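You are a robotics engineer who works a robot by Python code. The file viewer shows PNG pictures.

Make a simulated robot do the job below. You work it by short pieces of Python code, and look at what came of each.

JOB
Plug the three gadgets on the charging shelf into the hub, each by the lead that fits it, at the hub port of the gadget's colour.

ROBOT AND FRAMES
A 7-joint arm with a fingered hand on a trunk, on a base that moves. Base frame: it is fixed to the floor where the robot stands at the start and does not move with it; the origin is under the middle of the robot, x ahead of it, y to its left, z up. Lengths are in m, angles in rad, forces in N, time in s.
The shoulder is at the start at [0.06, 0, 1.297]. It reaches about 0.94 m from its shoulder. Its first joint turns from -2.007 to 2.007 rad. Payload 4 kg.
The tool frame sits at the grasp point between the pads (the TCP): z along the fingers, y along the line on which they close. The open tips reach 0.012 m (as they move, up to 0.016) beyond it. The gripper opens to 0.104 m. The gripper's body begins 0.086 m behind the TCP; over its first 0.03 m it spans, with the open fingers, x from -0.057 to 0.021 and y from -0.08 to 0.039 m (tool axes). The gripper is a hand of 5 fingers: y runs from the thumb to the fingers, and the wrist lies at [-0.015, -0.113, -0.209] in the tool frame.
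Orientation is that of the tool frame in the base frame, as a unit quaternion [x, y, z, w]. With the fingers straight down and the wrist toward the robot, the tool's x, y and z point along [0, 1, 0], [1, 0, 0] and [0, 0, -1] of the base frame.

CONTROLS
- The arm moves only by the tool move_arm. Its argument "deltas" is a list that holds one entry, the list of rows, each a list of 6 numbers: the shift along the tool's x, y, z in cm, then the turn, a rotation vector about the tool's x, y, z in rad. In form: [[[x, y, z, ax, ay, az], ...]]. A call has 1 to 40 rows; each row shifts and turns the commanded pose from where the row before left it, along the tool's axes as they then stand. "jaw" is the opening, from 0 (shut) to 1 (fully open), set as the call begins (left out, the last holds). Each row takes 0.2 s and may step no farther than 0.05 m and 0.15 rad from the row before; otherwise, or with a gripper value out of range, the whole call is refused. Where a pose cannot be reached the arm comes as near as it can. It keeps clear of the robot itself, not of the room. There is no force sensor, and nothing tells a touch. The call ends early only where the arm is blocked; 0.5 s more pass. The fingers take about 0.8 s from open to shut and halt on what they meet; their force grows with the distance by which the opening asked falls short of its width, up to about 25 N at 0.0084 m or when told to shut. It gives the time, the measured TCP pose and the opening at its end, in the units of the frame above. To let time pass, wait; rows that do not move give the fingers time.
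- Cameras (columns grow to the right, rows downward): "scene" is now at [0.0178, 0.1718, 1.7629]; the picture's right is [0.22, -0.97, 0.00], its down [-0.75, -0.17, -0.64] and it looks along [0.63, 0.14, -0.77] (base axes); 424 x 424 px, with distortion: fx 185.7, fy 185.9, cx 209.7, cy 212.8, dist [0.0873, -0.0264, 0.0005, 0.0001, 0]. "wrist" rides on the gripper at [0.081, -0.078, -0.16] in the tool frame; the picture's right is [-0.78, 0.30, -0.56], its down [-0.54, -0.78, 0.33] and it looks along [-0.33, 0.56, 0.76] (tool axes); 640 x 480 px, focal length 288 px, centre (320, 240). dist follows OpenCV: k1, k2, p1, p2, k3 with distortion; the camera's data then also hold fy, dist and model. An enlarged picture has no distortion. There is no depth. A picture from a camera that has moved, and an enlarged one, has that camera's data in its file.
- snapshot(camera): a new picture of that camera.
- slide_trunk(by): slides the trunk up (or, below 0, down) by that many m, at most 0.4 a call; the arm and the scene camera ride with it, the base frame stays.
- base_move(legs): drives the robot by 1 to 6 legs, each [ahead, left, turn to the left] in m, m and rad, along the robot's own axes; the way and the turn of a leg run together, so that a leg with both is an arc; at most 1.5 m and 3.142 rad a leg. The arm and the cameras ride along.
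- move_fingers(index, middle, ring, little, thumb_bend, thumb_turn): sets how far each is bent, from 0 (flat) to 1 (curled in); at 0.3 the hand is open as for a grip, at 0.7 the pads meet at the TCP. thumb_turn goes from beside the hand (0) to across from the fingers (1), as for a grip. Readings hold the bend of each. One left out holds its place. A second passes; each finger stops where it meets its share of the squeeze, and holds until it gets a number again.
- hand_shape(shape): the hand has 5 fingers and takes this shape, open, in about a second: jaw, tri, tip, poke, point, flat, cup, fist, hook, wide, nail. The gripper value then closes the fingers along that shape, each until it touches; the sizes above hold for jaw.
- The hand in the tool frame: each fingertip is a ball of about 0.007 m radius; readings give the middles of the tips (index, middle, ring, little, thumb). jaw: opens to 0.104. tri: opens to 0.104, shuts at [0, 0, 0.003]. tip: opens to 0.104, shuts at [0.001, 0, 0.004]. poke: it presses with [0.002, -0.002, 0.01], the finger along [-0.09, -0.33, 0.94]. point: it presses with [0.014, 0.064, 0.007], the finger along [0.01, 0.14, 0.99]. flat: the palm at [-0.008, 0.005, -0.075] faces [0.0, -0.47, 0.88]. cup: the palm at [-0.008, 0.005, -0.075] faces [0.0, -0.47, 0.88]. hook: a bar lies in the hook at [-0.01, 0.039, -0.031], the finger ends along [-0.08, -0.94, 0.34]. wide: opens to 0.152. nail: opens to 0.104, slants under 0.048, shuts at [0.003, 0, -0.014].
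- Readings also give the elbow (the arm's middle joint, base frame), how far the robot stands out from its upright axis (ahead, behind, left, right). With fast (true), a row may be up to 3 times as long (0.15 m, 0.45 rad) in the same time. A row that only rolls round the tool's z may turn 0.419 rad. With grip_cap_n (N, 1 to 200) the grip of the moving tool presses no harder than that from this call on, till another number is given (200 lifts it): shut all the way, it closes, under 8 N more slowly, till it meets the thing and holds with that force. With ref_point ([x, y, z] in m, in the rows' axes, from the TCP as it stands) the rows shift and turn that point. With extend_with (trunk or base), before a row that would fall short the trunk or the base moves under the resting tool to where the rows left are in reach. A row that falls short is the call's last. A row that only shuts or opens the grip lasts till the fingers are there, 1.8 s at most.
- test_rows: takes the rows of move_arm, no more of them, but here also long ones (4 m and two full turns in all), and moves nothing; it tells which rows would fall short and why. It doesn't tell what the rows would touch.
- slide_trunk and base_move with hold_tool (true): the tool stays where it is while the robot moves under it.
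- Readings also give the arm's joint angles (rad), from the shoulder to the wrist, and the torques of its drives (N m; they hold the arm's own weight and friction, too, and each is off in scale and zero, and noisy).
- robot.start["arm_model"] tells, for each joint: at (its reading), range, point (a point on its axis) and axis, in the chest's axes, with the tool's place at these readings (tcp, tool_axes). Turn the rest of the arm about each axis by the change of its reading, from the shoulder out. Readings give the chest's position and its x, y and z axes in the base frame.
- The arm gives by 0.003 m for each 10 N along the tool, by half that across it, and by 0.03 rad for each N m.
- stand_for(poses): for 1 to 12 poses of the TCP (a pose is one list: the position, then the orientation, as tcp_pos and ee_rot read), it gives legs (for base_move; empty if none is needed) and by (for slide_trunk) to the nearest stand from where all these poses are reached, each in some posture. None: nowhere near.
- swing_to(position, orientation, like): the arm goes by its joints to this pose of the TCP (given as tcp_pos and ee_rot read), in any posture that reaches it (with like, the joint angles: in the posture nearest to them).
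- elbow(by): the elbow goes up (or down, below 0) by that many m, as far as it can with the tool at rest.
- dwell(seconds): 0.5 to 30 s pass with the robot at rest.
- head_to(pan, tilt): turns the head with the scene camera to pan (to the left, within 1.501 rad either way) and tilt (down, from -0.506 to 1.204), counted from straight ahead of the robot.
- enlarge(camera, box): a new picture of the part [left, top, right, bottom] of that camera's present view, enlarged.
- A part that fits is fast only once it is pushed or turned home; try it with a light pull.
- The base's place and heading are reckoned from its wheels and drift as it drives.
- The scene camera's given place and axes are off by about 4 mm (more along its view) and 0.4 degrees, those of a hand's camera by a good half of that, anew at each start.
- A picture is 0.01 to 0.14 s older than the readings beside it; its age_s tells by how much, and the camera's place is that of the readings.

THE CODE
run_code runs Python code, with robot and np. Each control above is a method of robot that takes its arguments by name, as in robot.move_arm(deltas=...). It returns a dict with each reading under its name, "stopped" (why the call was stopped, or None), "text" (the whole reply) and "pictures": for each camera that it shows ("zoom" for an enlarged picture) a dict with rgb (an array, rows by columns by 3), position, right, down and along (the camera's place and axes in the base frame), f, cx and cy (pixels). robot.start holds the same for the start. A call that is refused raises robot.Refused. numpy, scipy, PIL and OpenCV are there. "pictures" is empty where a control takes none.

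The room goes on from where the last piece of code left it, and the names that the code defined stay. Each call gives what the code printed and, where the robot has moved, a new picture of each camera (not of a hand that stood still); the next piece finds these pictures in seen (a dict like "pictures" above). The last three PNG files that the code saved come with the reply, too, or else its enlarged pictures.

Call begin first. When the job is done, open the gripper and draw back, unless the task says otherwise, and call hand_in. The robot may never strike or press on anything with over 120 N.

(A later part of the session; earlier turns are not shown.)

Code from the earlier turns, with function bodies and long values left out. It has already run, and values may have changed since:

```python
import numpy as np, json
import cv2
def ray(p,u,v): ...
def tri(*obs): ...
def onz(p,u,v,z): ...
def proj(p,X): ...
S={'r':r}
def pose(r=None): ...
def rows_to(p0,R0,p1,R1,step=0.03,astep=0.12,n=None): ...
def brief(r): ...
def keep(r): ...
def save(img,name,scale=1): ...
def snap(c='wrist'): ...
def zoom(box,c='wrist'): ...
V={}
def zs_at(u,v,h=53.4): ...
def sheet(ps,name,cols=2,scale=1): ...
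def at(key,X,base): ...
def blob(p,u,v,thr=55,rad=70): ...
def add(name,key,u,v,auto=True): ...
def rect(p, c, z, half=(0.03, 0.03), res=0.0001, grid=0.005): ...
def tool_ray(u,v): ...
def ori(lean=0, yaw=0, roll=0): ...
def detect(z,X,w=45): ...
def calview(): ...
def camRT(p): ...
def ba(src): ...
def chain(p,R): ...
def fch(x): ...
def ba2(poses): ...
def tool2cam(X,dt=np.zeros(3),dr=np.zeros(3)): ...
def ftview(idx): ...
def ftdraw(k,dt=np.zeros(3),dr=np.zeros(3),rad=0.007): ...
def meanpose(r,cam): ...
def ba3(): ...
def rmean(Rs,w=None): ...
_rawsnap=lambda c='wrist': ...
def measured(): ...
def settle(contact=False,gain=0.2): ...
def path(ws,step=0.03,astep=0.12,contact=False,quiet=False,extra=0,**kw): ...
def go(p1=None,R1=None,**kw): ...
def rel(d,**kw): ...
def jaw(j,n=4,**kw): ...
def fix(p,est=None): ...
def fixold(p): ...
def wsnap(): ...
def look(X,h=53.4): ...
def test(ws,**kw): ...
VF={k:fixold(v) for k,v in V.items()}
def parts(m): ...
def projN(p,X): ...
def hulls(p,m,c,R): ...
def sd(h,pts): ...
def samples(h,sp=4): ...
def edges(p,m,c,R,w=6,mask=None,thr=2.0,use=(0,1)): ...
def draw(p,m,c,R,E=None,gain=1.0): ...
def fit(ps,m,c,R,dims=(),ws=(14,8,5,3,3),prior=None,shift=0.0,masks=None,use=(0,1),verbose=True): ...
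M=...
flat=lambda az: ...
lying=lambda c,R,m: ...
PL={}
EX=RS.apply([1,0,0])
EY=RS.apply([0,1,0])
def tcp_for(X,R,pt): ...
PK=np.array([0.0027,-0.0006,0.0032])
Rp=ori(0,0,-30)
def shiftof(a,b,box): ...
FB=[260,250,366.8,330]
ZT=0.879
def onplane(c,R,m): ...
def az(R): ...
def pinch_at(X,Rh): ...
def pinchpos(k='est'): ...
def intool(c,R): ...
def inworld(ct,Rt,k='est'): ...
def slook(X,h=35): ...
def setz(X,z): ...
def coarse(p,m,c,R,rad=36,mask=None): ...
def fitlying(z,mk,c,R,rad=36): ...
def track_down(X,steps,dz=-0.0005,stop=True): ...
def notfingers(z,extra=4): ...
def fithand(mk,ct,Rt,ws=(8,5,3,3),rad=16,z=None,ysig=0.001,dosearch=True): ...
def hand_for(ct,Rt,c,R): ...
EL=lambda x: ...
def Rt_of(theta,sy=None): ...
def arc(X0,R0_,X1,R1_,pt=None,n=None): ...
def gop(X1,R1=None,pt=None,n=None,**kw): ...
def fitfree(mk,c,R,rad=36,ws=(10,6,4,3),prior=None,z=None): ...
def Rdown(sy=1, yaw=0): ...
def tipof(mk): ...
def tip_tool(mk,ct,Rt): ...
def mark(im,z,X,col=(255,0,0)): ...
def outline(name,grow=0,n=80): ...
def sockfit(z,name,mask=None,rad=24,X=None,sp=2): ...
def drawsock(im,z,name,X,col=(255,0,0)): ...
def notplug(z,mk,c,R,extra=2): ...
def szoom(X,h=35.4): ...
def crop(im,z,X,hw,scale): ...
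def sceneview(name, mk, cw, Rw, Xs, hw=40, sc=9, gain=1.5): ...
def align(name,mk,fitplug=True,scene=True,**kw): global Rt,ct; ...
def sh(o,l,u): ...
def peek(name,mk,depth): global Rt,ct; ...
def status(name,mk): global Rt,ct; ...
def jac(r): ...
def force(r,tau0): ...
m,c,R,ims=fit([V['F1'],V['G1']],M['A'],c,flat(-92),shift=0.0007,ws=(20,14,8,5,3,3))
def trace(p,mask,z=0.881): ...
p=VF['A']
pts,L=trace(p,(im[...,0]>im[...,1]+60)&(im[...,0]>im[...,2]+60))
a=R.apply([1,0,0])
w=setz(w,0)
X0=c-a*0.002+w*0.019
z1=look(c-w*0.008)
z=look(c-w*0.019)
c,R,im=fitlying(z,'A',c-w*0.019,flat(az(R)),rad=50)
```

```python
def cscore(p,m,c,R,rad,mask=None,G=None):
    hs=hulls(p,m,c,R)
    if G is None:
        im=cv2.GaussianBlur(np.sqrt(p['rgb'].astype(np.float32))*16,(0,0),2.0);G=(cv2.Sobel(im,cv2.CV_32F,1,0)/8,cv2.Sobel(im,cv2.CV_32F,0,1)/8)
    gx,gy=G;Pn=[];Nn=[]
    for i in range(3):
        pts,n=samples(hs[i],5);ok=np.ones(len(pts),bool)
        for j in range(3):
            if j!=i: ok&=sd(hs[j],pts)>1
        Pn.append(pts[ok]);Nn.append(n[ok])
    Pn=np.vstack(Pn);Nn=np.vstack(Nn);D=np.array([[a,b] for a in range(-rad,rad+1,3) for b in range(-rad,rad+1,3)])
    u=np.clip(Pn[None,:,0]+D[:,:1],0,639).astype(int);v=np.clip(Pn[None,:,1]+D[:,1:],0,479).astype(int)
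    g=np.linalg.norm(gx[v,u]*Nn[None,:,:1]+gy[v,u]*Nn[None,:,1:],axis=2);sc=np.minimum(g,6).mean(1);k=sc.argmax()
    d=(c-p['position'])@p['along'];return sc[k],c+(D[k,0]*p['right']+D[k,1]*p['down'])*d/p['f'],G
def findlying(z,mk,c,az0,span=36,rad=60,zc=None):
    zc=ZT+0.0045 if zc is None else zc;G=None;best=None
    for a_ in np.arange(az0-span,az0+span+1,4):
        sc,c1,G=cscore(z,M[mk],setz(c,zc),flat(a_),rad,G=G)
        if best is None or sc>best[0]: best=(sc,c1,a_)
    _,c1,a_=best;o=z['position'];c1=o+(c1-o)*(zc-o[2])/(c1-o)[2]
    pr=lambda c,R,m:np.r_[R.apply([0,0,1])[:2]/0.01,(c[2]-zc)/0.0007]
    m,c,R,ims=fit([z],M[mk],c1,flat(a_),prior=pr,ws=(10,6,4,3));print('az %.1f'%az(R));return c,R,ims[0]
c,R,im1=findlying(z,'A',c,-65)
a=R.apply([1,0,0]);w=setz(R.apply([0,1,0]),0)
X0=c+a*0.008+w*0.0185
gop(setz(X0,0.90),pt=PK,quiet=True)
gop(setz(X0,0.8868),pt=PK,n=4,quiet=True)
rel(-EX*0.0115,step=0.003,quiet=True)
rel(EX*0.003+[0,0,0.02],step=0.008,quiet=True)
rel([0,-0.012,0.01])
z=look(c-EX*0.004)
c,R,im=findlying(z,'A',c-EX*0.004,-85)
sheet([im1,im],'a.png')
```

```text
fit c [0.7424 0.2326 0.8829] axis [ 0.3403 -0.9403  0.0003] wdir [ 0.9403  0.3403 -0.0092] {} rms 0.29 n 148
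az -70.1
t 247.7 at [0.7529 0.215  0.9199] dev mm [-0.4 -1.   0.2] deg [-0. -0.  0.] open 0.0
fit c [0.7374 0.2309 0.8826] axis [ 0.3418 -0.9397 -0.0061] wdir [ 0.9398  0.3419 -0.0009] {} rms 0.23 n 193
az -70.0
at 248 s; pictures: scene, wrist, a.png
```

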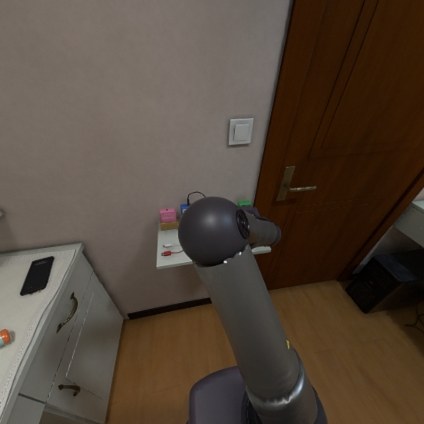

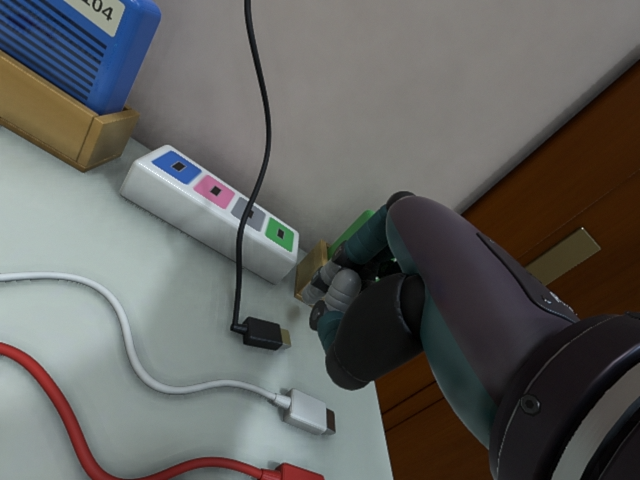

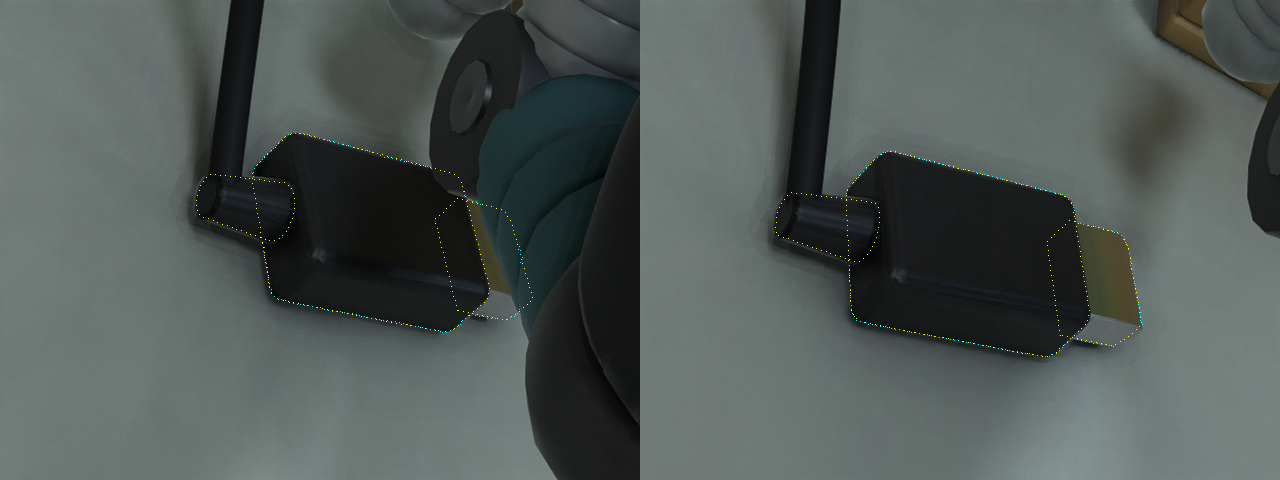

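```python
gop([0.715,0.215,0.945],ori(0,8,-10),quiet=True)
keep(robot.hand_shape(shape='tip'));jaw(0.24,6)
Rh=ori(0,az(R)+86.6)
gop(setz(c,0.92),Rh,quiet=True)
gop(setz(c,0.897),Rh,n=4,extra=1)
z=look(c);c,R,im1=fitlying(z,'A',c,R)
gop(setz(c,0.8888),n=3,extra=1,contact=True)
z=look(c);c,R,im2=fitlying(z,'A',c,R);ct,Rt=intool(c,R);print(ct)
sheet([im1,im2],'a.png')
```

```text
t 256.4 at [0.7384 0.2296 0.9002] dev mm [ 0.6 -0.3 -0.1] deg [ 0.  -0.1 -0. ] open 0.0238
fit c [0.7365 0.2308 0.8825] axis [ 0.3432 -0.9393 -0.0018] wdir [0.9393 0.3432 0.0014] {} rms 0.22 n 164
t 257.5 at [0.7368 0.2296 0.8936] dev mm [ 0.  -0.3  1.5] deg [ 0.  -0.2 -0.1] open 0.0238
fit c [0.7366 0.2306 0.8828] axis [ 0.3412 -0.94   -0.0021] wdir [0.94   0.3412 0.001 ] {} rms 0.25 n 195
[0.0011 0.0001 0.0108]
at 258 s; pictures: scene, wrist, a.png
```

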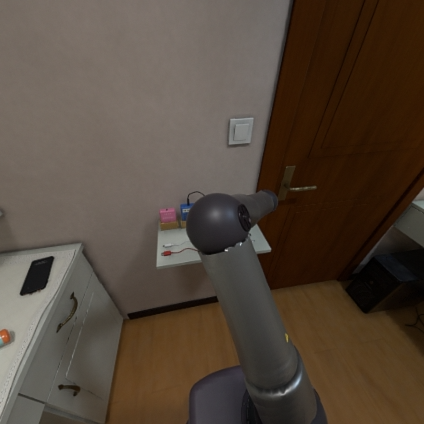

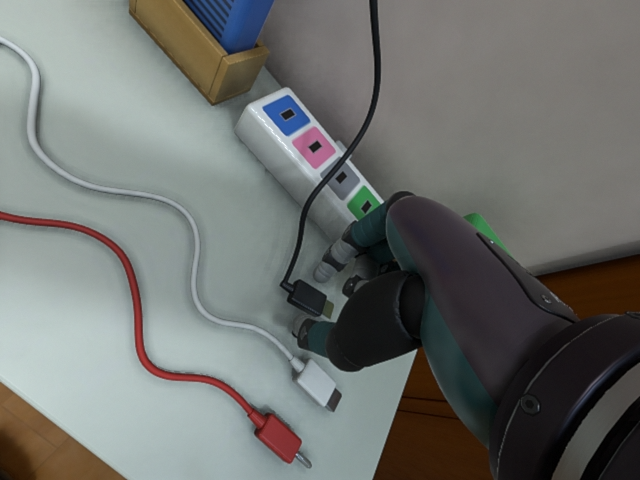

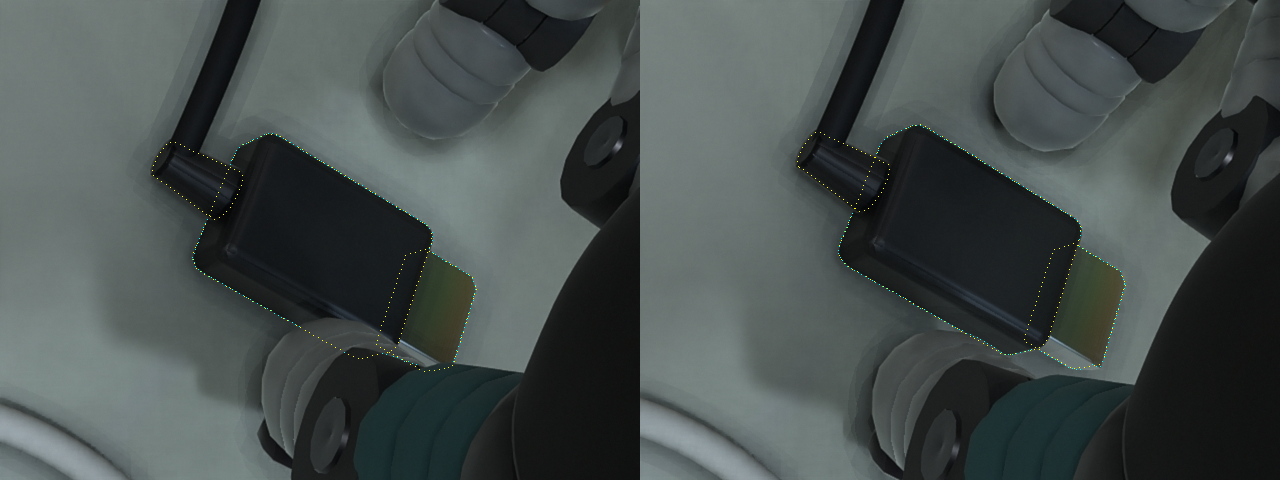

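```python
r=jaw(0.0,6,grip_cap_n=4);print(r['opening'],r['fingertips'][0],r['fingertips'][4])
rel([0,0,0.015],step=0.003)
ct,Rt,im1=fithand('A',ct,Rt,ws=(10,6,4,3),rad=24)
z=look(PL['wA'][0]);cW,RW,im2=findlying(z,'A',PL['wA'][0],-86.6,span=8,rad=30)
sheet([im1,im2],'a.png')
```

```text
0.0125 [0.0015, 0.0125, 0.0041] [-0.0003, -0.0151, 0.0031]
t 261.1 at [0.7365 0.229  0.9076] dev mm [-0.3 -0.9  0.5] deg [-0.  -0.2 -0.2] open 0.0126
in tool mm [ 0.6 -0.3 10.6] theta -91.2 yskew 1.3 roll -0.4
fit c [0.701  0.1919 0.8838] axis [ 0.0662 -0.9978 -0.0062] wdir [0.9978 0.0662 0.0007] {} rms 0.33 n 190
az -86.2
at 261 s; pictures: scene, wrist, a.png
```

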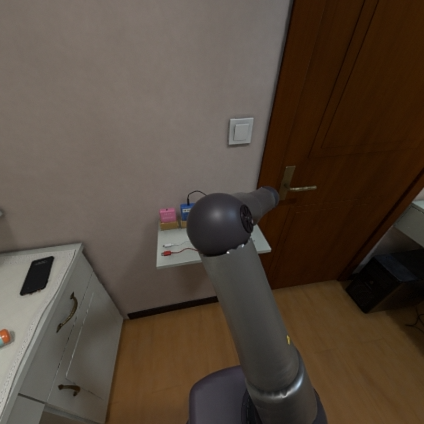

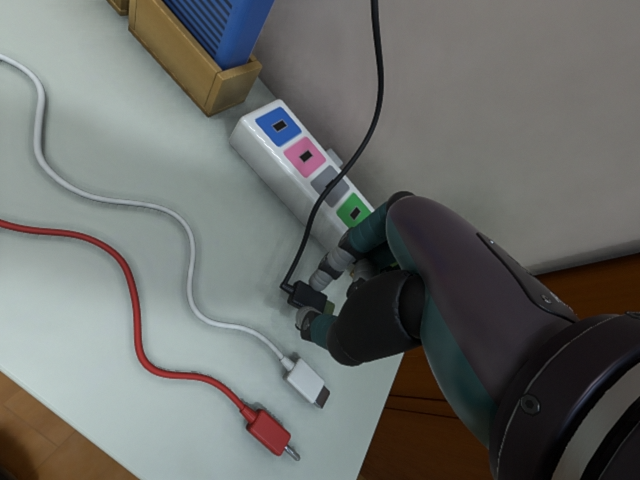

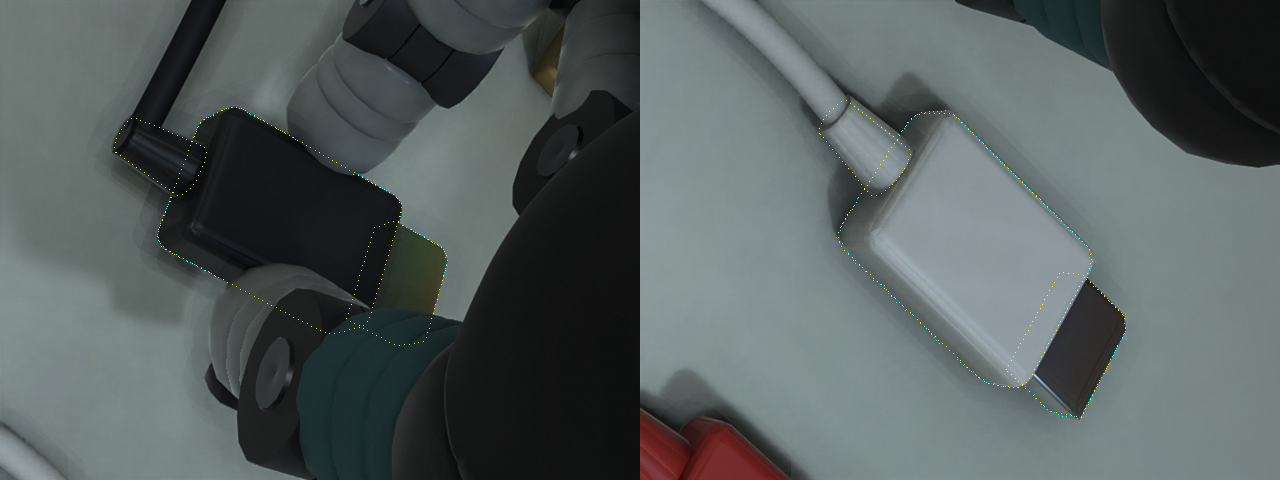

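```python
Rh=RW*Rt.inv();print(np.degrees((ori(0).inv()*Rh).as_rotvec()))
Rh=ori(0,az(RW)+86.6+1.3)
tgt=setz(cW,ZT+0.0135)+EY*0.003
gop(tgt+[0,0,0.008],Rh,pt=ct,n=6,extra=1)
ct,Rt,im1=fithand('A',ct,Rt,ws=(10,6,4,3),rad=24)
gop(tgt+[0,0,-0.0005],Rh,pt=ct,n=4,extra=1,contact=True)
ct,Rt,im2=fithand('A',ct,Rt,ws=(10,6,4,3),rad=24)
sheet([im1,im2],'a.png');save(slook([0.74,0.30,0.94],50)['rgb'],'b.png',2)
```

```text
[0.3971 1.5399 0.9032]
t 262.8 at [0.7018 0.1938 0.9114] dev mm [ 0.5 -0.5  0.3] deg [ 0.  -0.2  0.1] open 0.0115
in tool mm [ 1.  -0.3 10.9] theta -89.9 yskew -0.1 roll -2.3
t 264.1 at [0.7006 0.194  0.9038] dev mm [-0.7  0.1  0.9] deg [ 0.  -0.2  0.1] open 0.0115
in tool mm [ 1.1 -0.5 10.5] theta -89.1 yskew 0.1 roll -2.7
at 264 s; pictures: scene, wrist, a.png, b.png
```

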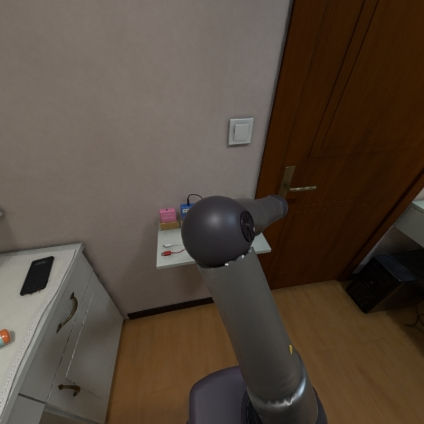

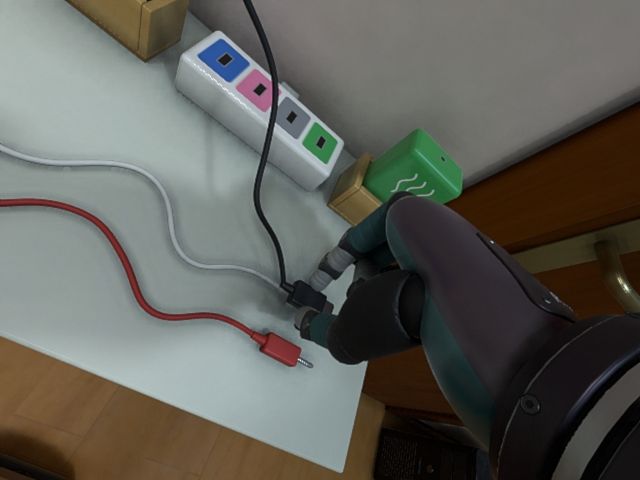

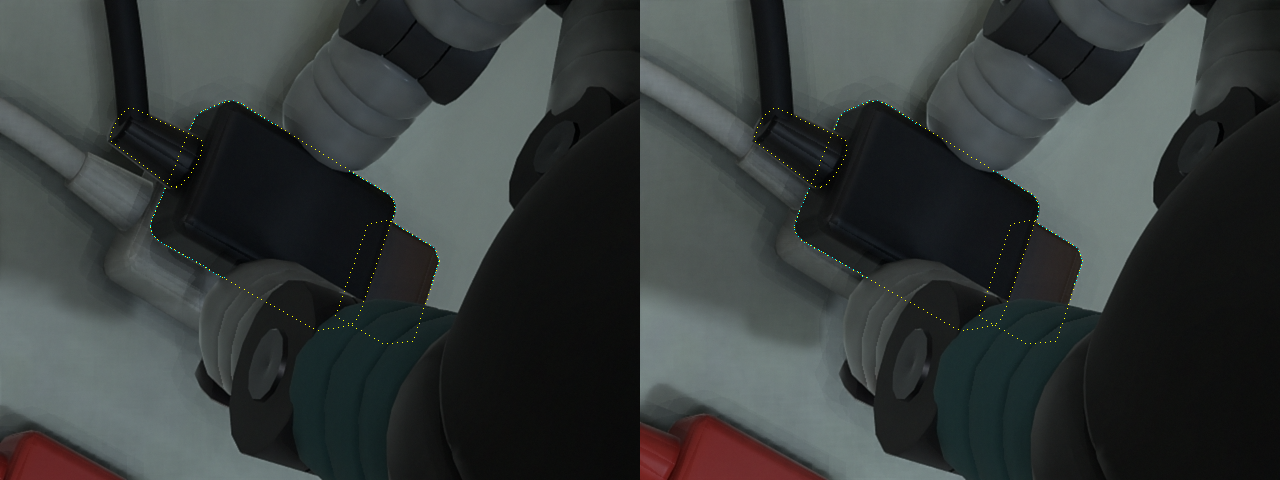

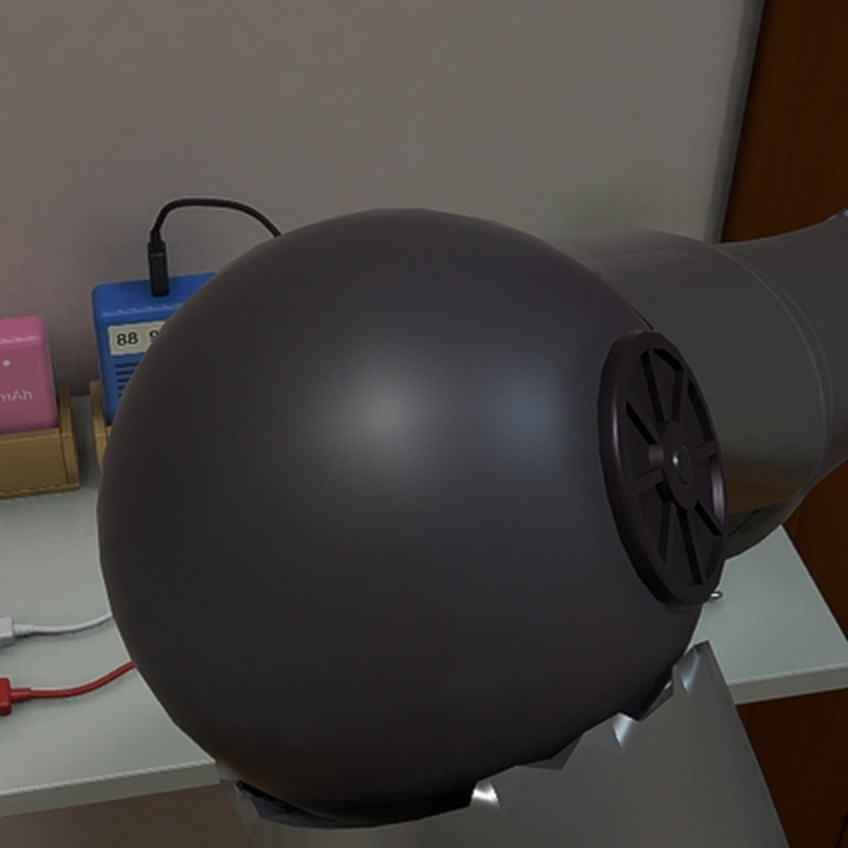

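```python
r=jaw(0.0,4,grip_cap_n=1);print(r['opening'],r['fingertips'][0],r['fingertips'][4])
out=[]
for k in range(3):
    r=rel([0,0,-0.0022],step=0.001,extra=1,contact=True);print(r['opening'],r['fingertips'][0],r['fingertips'][4])
    ct,Rt,im=fithand('A',ct,Rt,ws=(10,6,4,3),rad=24);out.append(im)
sheet(out,'a.png')
```

```text
0.0118 [-0.0001, 0.0138, 0.0037] [-0.0008, -0.0164, 0.0032]
t 266.1 at [0.7021 0.1947 0.9022] dev mm [0.9 0.8 1.5] deg [ 0.  -0.2  0.1] open 0.0091
0.0091 [0.0003, 0.0143, 0.0062] [-0.0005, -0.0151, 0.0045]
in tool mm [ 0.8  0.2 10.7] theta -90.0 yskew 2.4 roll -0.3
t 267.0 at [0.7011 0.1937 0.9002] dev mm [-0.2 -0.2  1.7] deg [ 0.  -0.2  0.1] open 0.0092
0.0092 [0.0003, 0.0143, 0.0062] [-0.0005, -0.0151, 0.0045]
in tool mm [0.8 0.4 8.8] theta -89.9 yskew 2.6 roll -0.5
t 268.0 at [0.7018 0.1939 0.8976] dev mm [0.5 0.  1.3] deg [-0.  -0.2  0.1] open 0.0091
0.0091 [0.0003, 0.0143, 0.0062] [-0.0005, -0.0151, 0.0045]
in tool mm [0.9 0.5 7.3] theta -90.1 yskew 2.5 roll -0.4
at 268 s; pictures: scene, wrist, a.png
```

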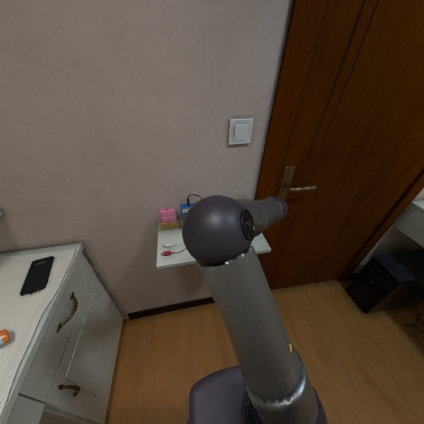

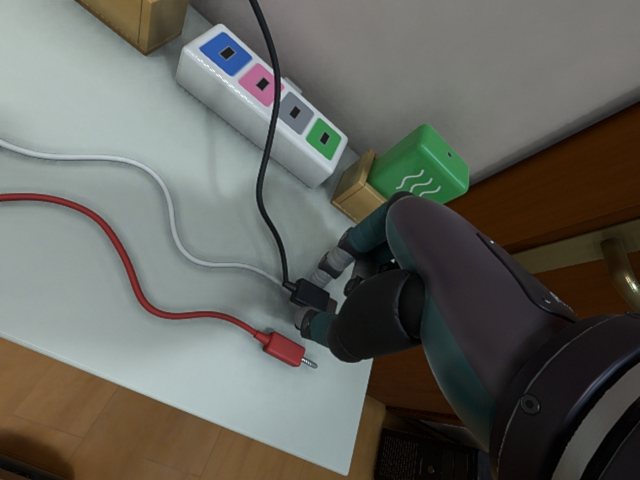

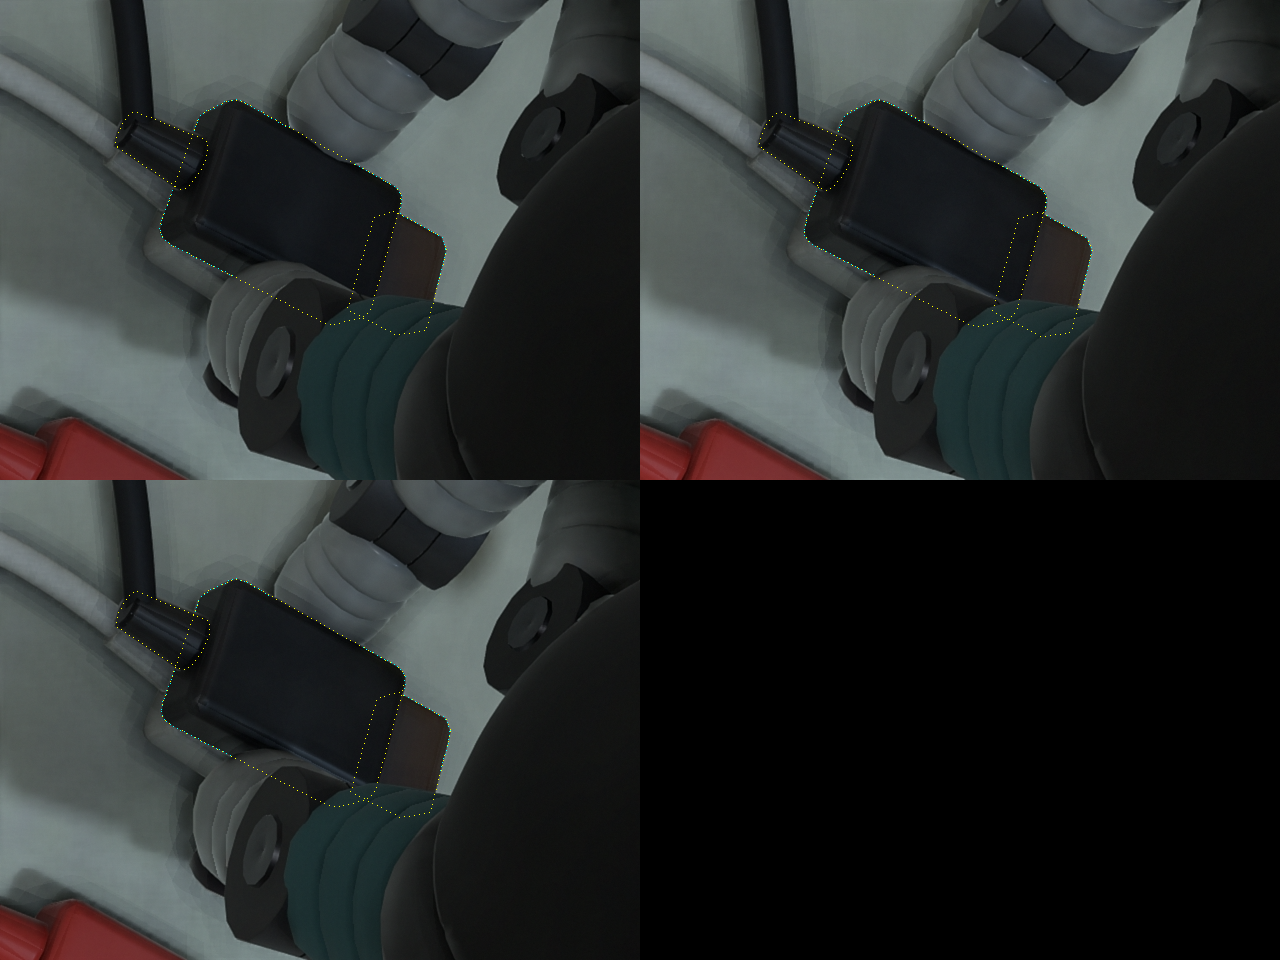

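```python
PG=np.array([0.0002,-0.0004,0.0053])
Xp=S['cmd'][0]+S['cmd'][1].apply(PG)+[0,0,0.001];print(Xp)
cw,Rw=inworld(ct,Rt);yaw=az(RW)+86.6+1.3;out=[]
for L in(-25,-48):
    gop(Xp,ori(L,yaw),pt=PG,n=8,extra=1,contact=True)
    ct,Rt=intool(cw,Rw);ct,Rt,im=fithand('A',ct,Rt,ws=(12,8,5,3),rad=24);out.append(im);cw,Rw=inworld(ct,Rt)
sheet(out,'a.png');save(slook([0.74,0.30,0.94],50)['rgb'],'b.png',2)
```

```text
[0.7008 0.1941 0.892 ]
t 270.0 at [0.7015 0.1968 0.8978] dev mm [0.4 0.6 1. ] deg [ 0.3 -0.2 -0.3] open 0.0092
in tool mm [0.8 0.2 5.6] theta -65.8 yskew 1.1 roll -0.4
t 272.1 at [0.701  0.1987 0.8968] dev mm [0.1 0.8 1.2] deg [-0.  -0.1 -0.2] open 0.0091
in tool mm [ 0.5 -0.   4.4] theta -45.2 yskew -0.5 roll 0.8
at 272 s; pictures: scene, wrist, a.png, b.png
```

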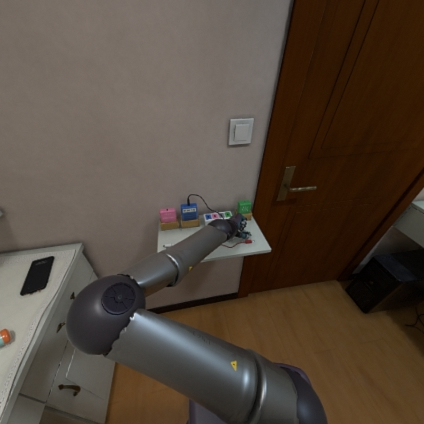

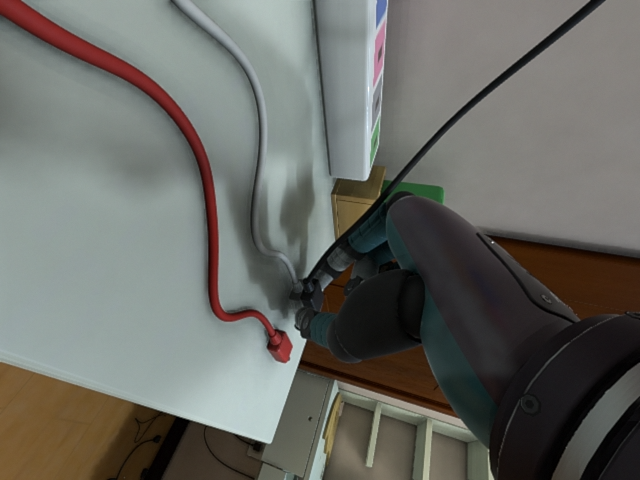

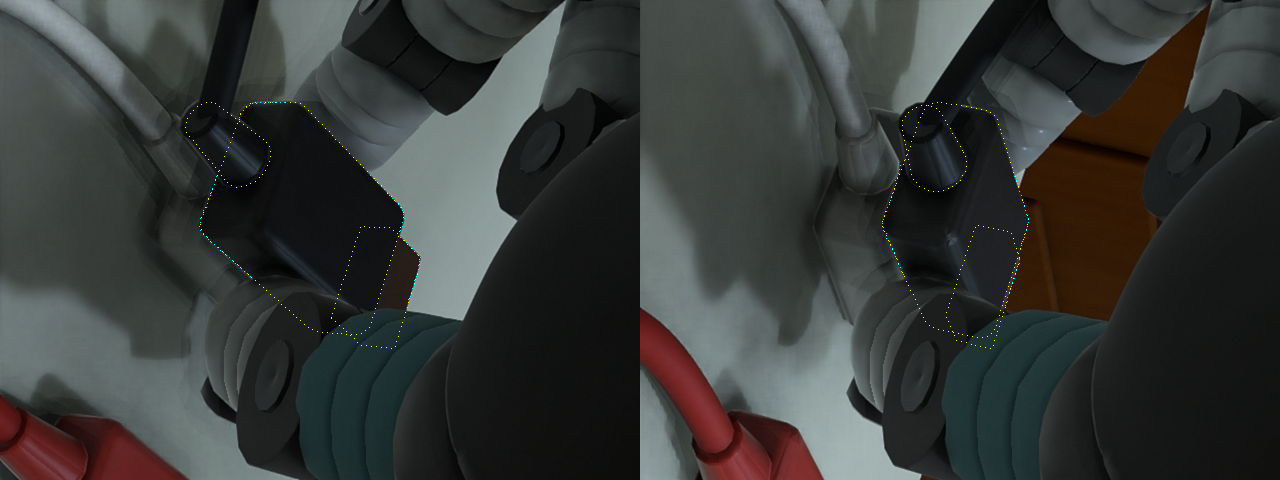

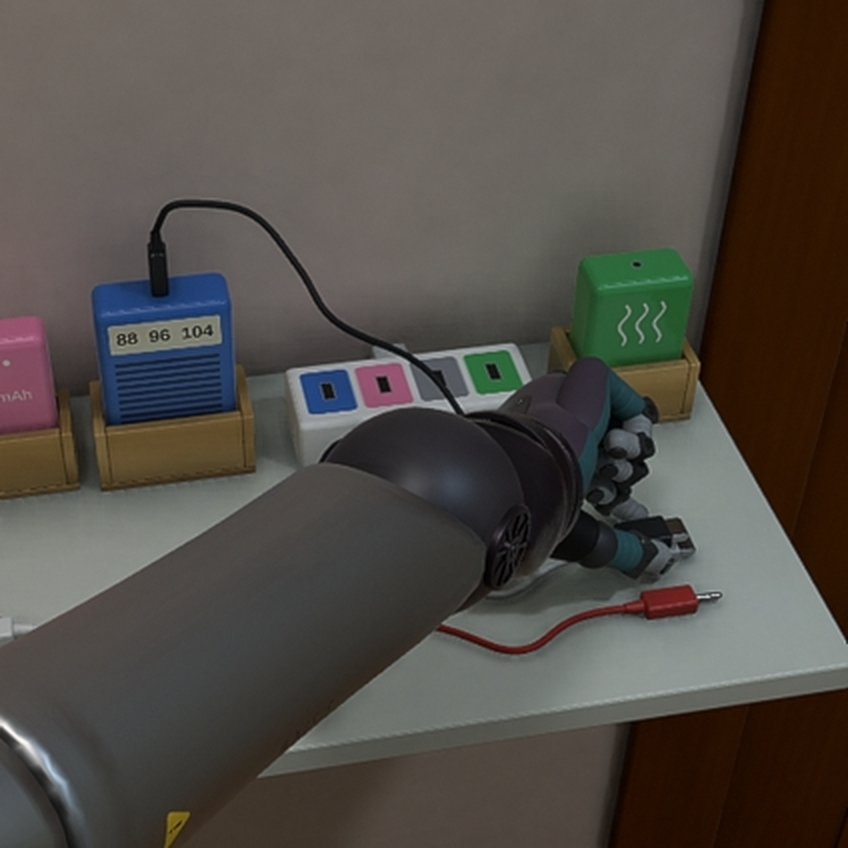

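```python
jaw(0.0,4,grip_cap_n=3)
Xp=S['cmd'][0]+S['cmd'][1].apply(PG)
gop(Xp+[0.003,0.008,0.02],pt=PG,n=4,quiet=True)
gop([0.725,0.25,0.925],ori(0),pt=PG,quiet=True)
ct,Rt,im1=fithand('A',ct,Rt,ws=(12,8,5,3),rad=24)
th=np.degrees(np.arctan2(*Rt.apply([1,0,0])[[0,2]]))
gop([0.735,0.30,0.915],ori(-th-3),pt=PG)
ct,Rt,im2=fithand('A',ct,Rt,ws=(12,8,5,3),rad=24)
cw,Rw=inworld(ct,Rt);print('tip',cw+Rw.apply(tipof('A')),Rw.apply([1,0,0]),S['r']['elbow'])
sheet([im1,im2],'a.png');save(slook([0.74,0.30,0.94],50)['rgb'],'b.png',2)
```

```text
in tool mm [ 1.7 -0.7  3.2] theta -46.6 yskew 0.8 roll 1.0
t 278.8 at [0.7349 0.2965 0.9196] dev mm [-0.8  0.3  0.9] deg [ 0.2 -0.   0.1] open 0.0117
in tool mm [ 1.8 -0.9  3. ] theta -46.4 yskew 0.5 roll 0.9
tip [0.7344 0.2987 0.8962] [ 0.0127 -0.0461 -0.9989] [0.4131, 0.3408, 1.2413]
at 279 s; pictures: scene, wrist, a.png, b.png
```

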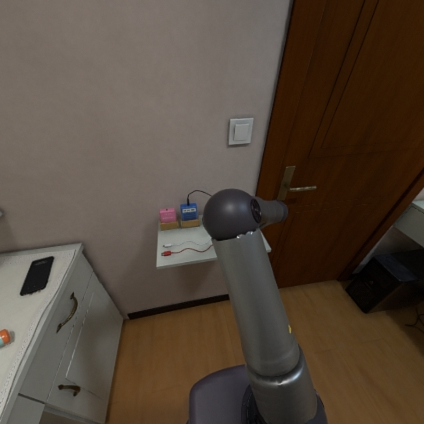

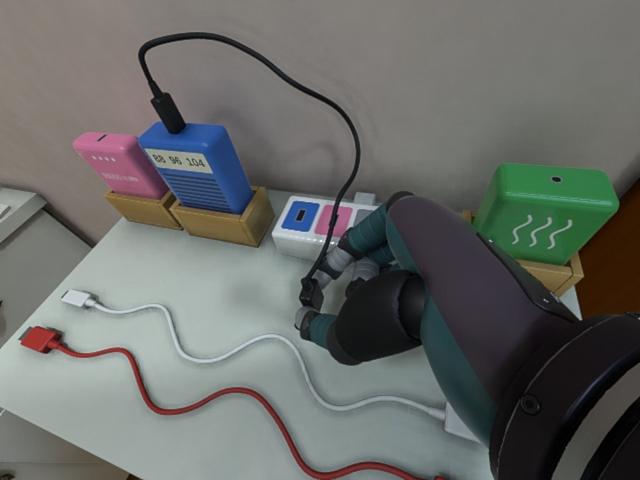

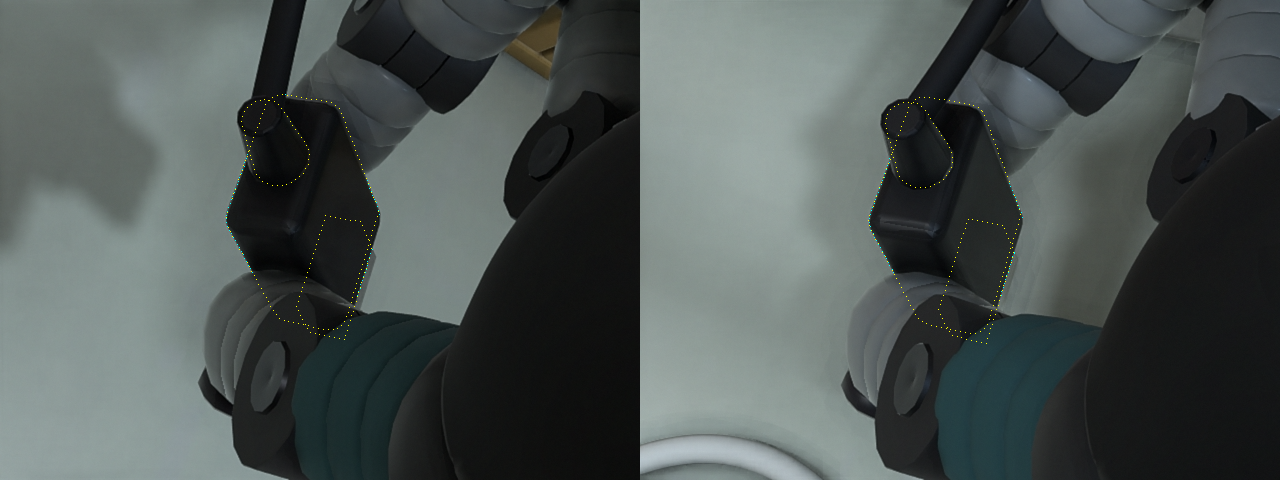

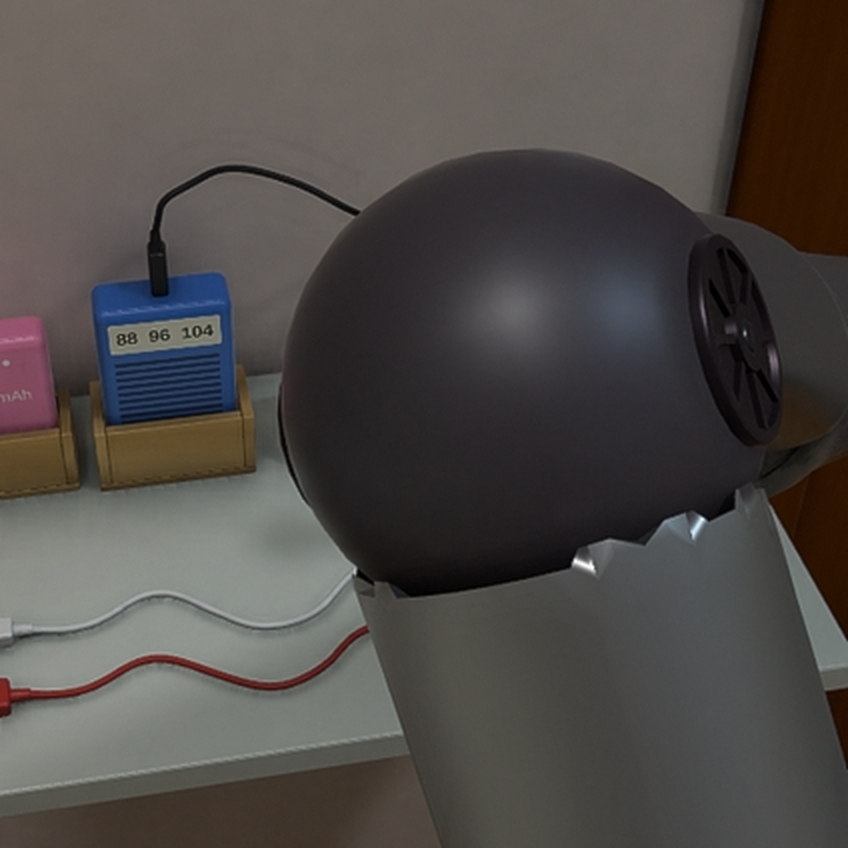

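```python
PG=np.array([0.0005,-0.0006,0.0045])
rel([0,0,-0.014],step=0.004,extra=1,quiet=True)
ref=zoom(FB)['rgb'];tau0=np.array(S['r']['joint torques'])
for k in range(7):
    r=rel([0,0,-0.001],extra=1,contact=True,quiet=True);im=zoom(FB)['rgb']
    s_,sc=shiftof(ref,im,(255,190,345,300));F=force(r,tau0)
    print(k,S['dev'].round(4),s_.round(2),F.round(1))
    if np.linalg.norm(s_)>1.5 or F[2]>3: break
save(im,'a.png')
```

```text
0 [-0.0004  0.0003  0.0012] [ 0.01 -0.01] [ 0.8  0.1 -0.4]
1 [-0.0006 -0.0006  0.0003] [-0.   -0.02] [0.  0.2 0.1]
2 [-0.0007 -0.0006  0.0009] [ 0.02 -0.04] [ 0.8  0.3 -0. ]
3 [-0.0002 -0.      0.0017] [0.57 0.81] [1.2 0.3 0.8]
4 [-0.0003 -0.0017  0.0023] [ 0.46 -0.87] [1.1 0.4 2.7]
t 283.2 at [0.7352 0.2947 0.902 ] dev mm [-0.2 -1.4  2.9] deg [ 0.2 -0.1  0. ] open 0.0117
5 [-0.0002 -0.0014  0.0029] [-2.34 -2.51] [-0.2 -0.   4.1]
at 283 s; pictures: scene, wrist, a.png
```

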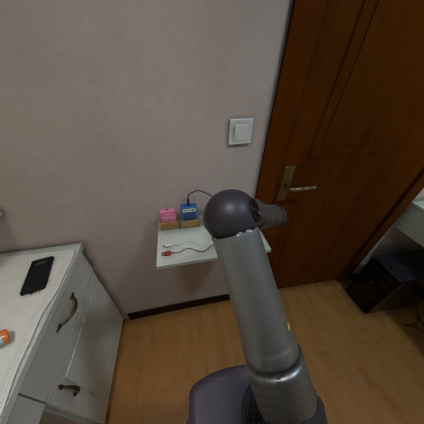

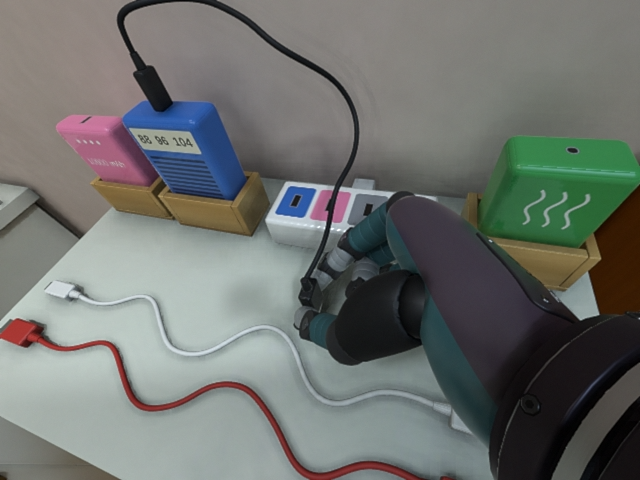

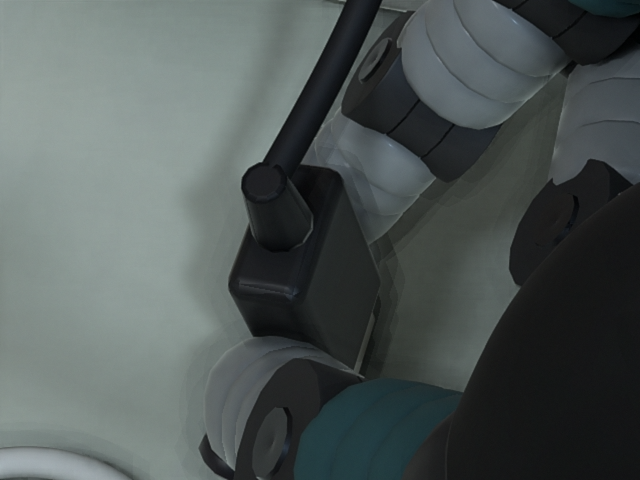

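```python
Xp=S['cmd'][0]+S['cmd'][1].apply(PG)+[0,0,0.0005]
cw,Rw=inworld(ct,Rt);out=[]
for L in(25,5):
    gop(Xp,ori(L),pt=PG,n=8,extra=1,contact=True)
    ct_,Rt_=intool(cw,Rw);ct,Rt,im=fithand('A',ct,Rt_,ws=(14,10,6,4,3),rad=24);out.append(im);cw,Rw=inworld(ct,Rt);print(Rw.apply([1,0,0]))
sheet(out,'a.png')
```

```text
t 285.3 at [0.7352 0.297  0.9011] dev mm [-0.2 -0.2  0.6] deg [0.2 0.1 0.2] open 0.0117
in tool mm [ 3.7 -0.1  2.3] theta -27.4 yskew 2.7 roll 0.1
[ 0.0483 -0.0352 -0.9982]
t 287.5 at [0.7353 0.2984 0.9013] dev mm [ 0.  -0.3  0.2] deg [ 0.2  0.1 -0.2] open 0.0116
in tool mm [ 2.8 -1.9  5.6] theta -8.4 yskew 6.4 roll 4.5
[ 0.1141 -0.0483 -0.9923]
at 288 s; pictures: scene, wrist, a.png
```

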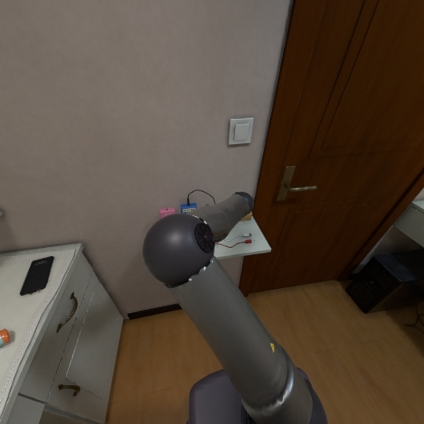

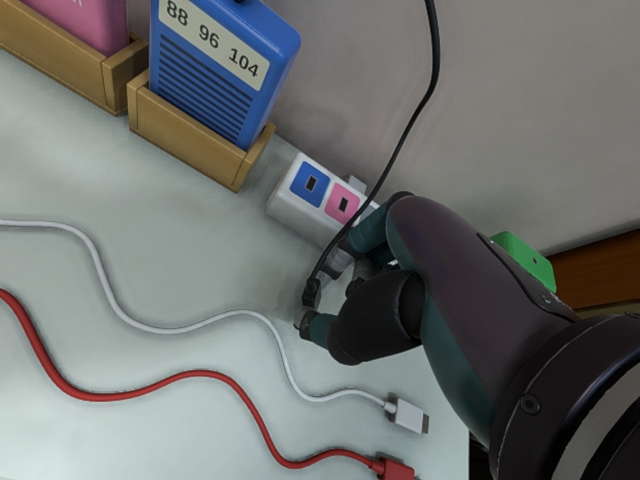

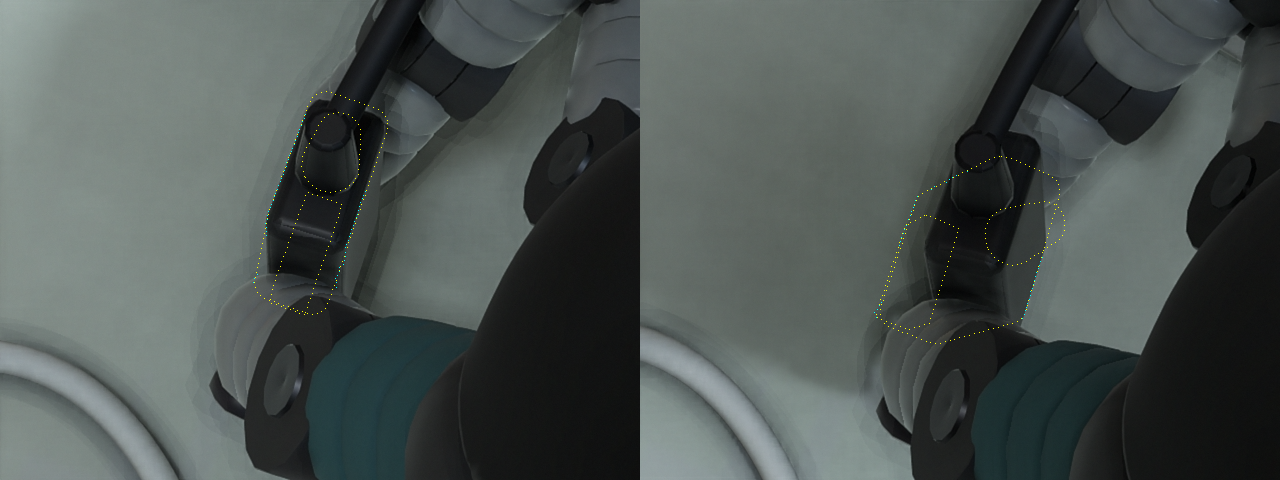

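```python
def findhand(mk,sy,ths,ct0=None,rad=24):
    ct0=np.array([0.001,-0.0006,0.0045]) if ct0 is None else ct0
    z=look(inworld(ct0,Rt_of(0,sy))[0]+S['est'][1].apply([0,0,0.004]));G=None;best=None
    for t in ths:
        c,R=inworld(ct0,Rt_of(t,sy));sc,c1,G=cscore(z,M[mk],c,R,rad,G=G)
        if best is None or sc>best[0]: best=(sc,c1,R,t)
    a,b=intool(best[1],best[2]);return fithand(mk,a,b,ws=(6,4,3),z=z,dosearch=False)
def theta(Rt): a=Rt.apply([1,0,0]);return np.degrees(np.arctan2(a[0],a[2]))
def press(Fmax=3.5,n=10,dz=-0.001):
    for k in range(n):
        r=rel([0,0,dz],extra=1,contact=True,quiet=True);F=force(r,S['tau0'])
        if F[2]>Fmax: break
    print('pressed',k+1,F.round(1),S['dev'].round(4))
ct,Rt,im1=findhand('A',1,range(-45,0,3))
Xp=S['cmd'][0]+S['cmd'][1].apply(PG)
gop(Xp+[0,0,0.004],pt=PG,quiet=True)
gop(Xp+[0,0,0.004],ori(-theta(Rt)+4),pt=PG,extra=1);S['tau0']=np.array(S['r']['joint torques'])
press()
Xp=S['cmd'][0]+S['cmd'][1].apply(PG)
gop(Xp+[0,-0.0005,-0.0012],ori(12),pt=PG,n=8,extra=1,contact=True)
ct,Rt,im2=findhand('A',1,range(-36,10,3))
sheet([im1,im2],'a.png')
```

```text
in tool mm [ 1.2 -0.8  9.7] theta -26.2 yskew -28.2 roll 2.1
t 289.7 at [0.7342 0.2969 0.9048] dev mm [-1.2  0.   0.6] deg [ 0.2 -0.2 -0.2] open 0.0116
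pressed 6 [-0.3  0.7  4.9] [-0.0002 -0.0005  0.0021]
t 295.3 at [0.7359 0.2979 0.8976] dev mm [ 0.8  0.2 -0.3] deg [ 0.1  0.  -0.2] open 0.0109
in tool mm [ 4.7 -0.7 -2.2] theta -36.9 yskew 0.7 roll 2.2
at 295 s; pictures: scene, wrist, a.png
```

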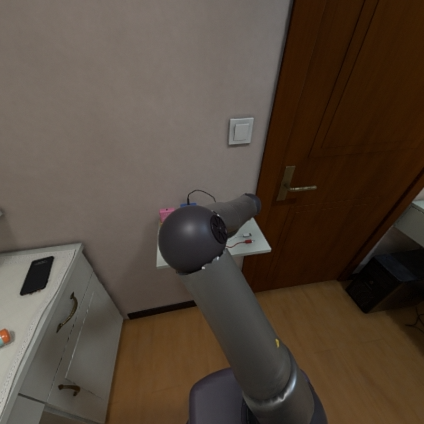

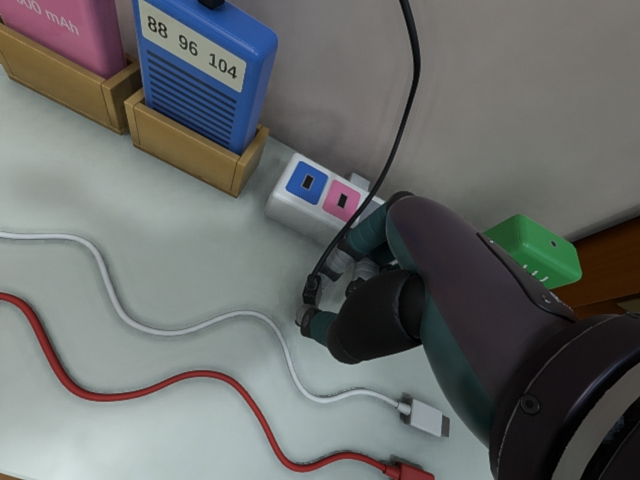

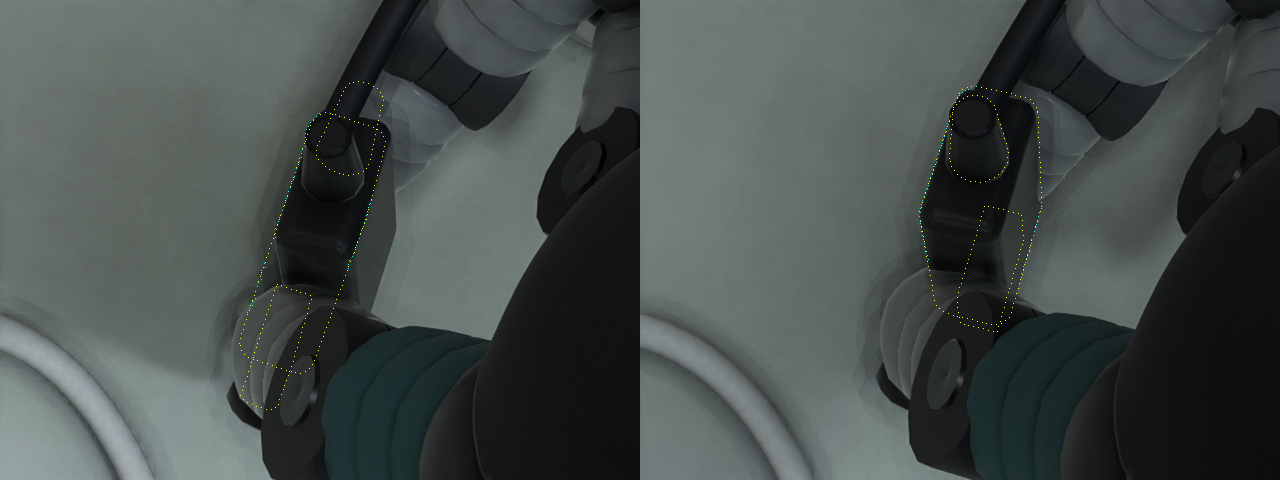

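```python
rel([0,0,0.02],step=0.005)
print(S['r']['elbow'],S['r']['joint angles'])
r=keep(robot.elbow(by=-0.2));print(r['text']);print(settle(True))
save(slook(pinchpos(),35.4)['rgb'],'b.png',2)
```

```text
t 296.6 at [0.7346 0.298  0.9176] dev mm [-0.5  0.4 -0.2] deg [ 0.1  0.1 -0.2] open 0.0109
[0.3526, 0.4109, 1.2531] [-0.749, 0.632, -1.145, 1.751, 1.332, 0.855, -0.956]
clock: 298.5
tcp_pos: [0.7349, 0.2985, 0.9185]
ee_rot: [0.683, 0.723, 0.072, -0.076]
opening: 0.0109
shape: tip
bend: [0.67, 0.96, 0.98, 0.99, 0.65, 1.0]
fingertips: [[0.0012, 0.0093, 0.0038], [-0.0092, -0.0042, -0.0521], [-0.025, -0.0074, -0.06], [-0.0356, -0.0084, -0.0663], [0.0007, -0.0125, 0.0035]]
joint angles: [-0.826, 1.328, -1.815, 1.749, 1.932, 1.559, -0.908]
joint torques: [0.28, -17.18, -8.97, -2.58, 0.93, -0.32, 0.08]
elbow: [0.4339, 0.5178, 1.0552]
trunk travel left (down, up): [-0.552, 0.438]
robot x, y, heading: [0.1436, 0.2715, 0.001]
stands out: [0.638, 0.276, 0.321, 0.276]
chest position: [0.1438, 0.2712, 0.9696]
chest axes: [[1.0, -0.0018, -0.0017], [0.0018, 1.0, -0.0013], [0.0017, 0.0013, 1.0]]
head pan, tilt: [-0.122, 0.681]
[-0.0002  0.0006  0.0002]
at 298 s; pictures: scene, wrist, b.png
```

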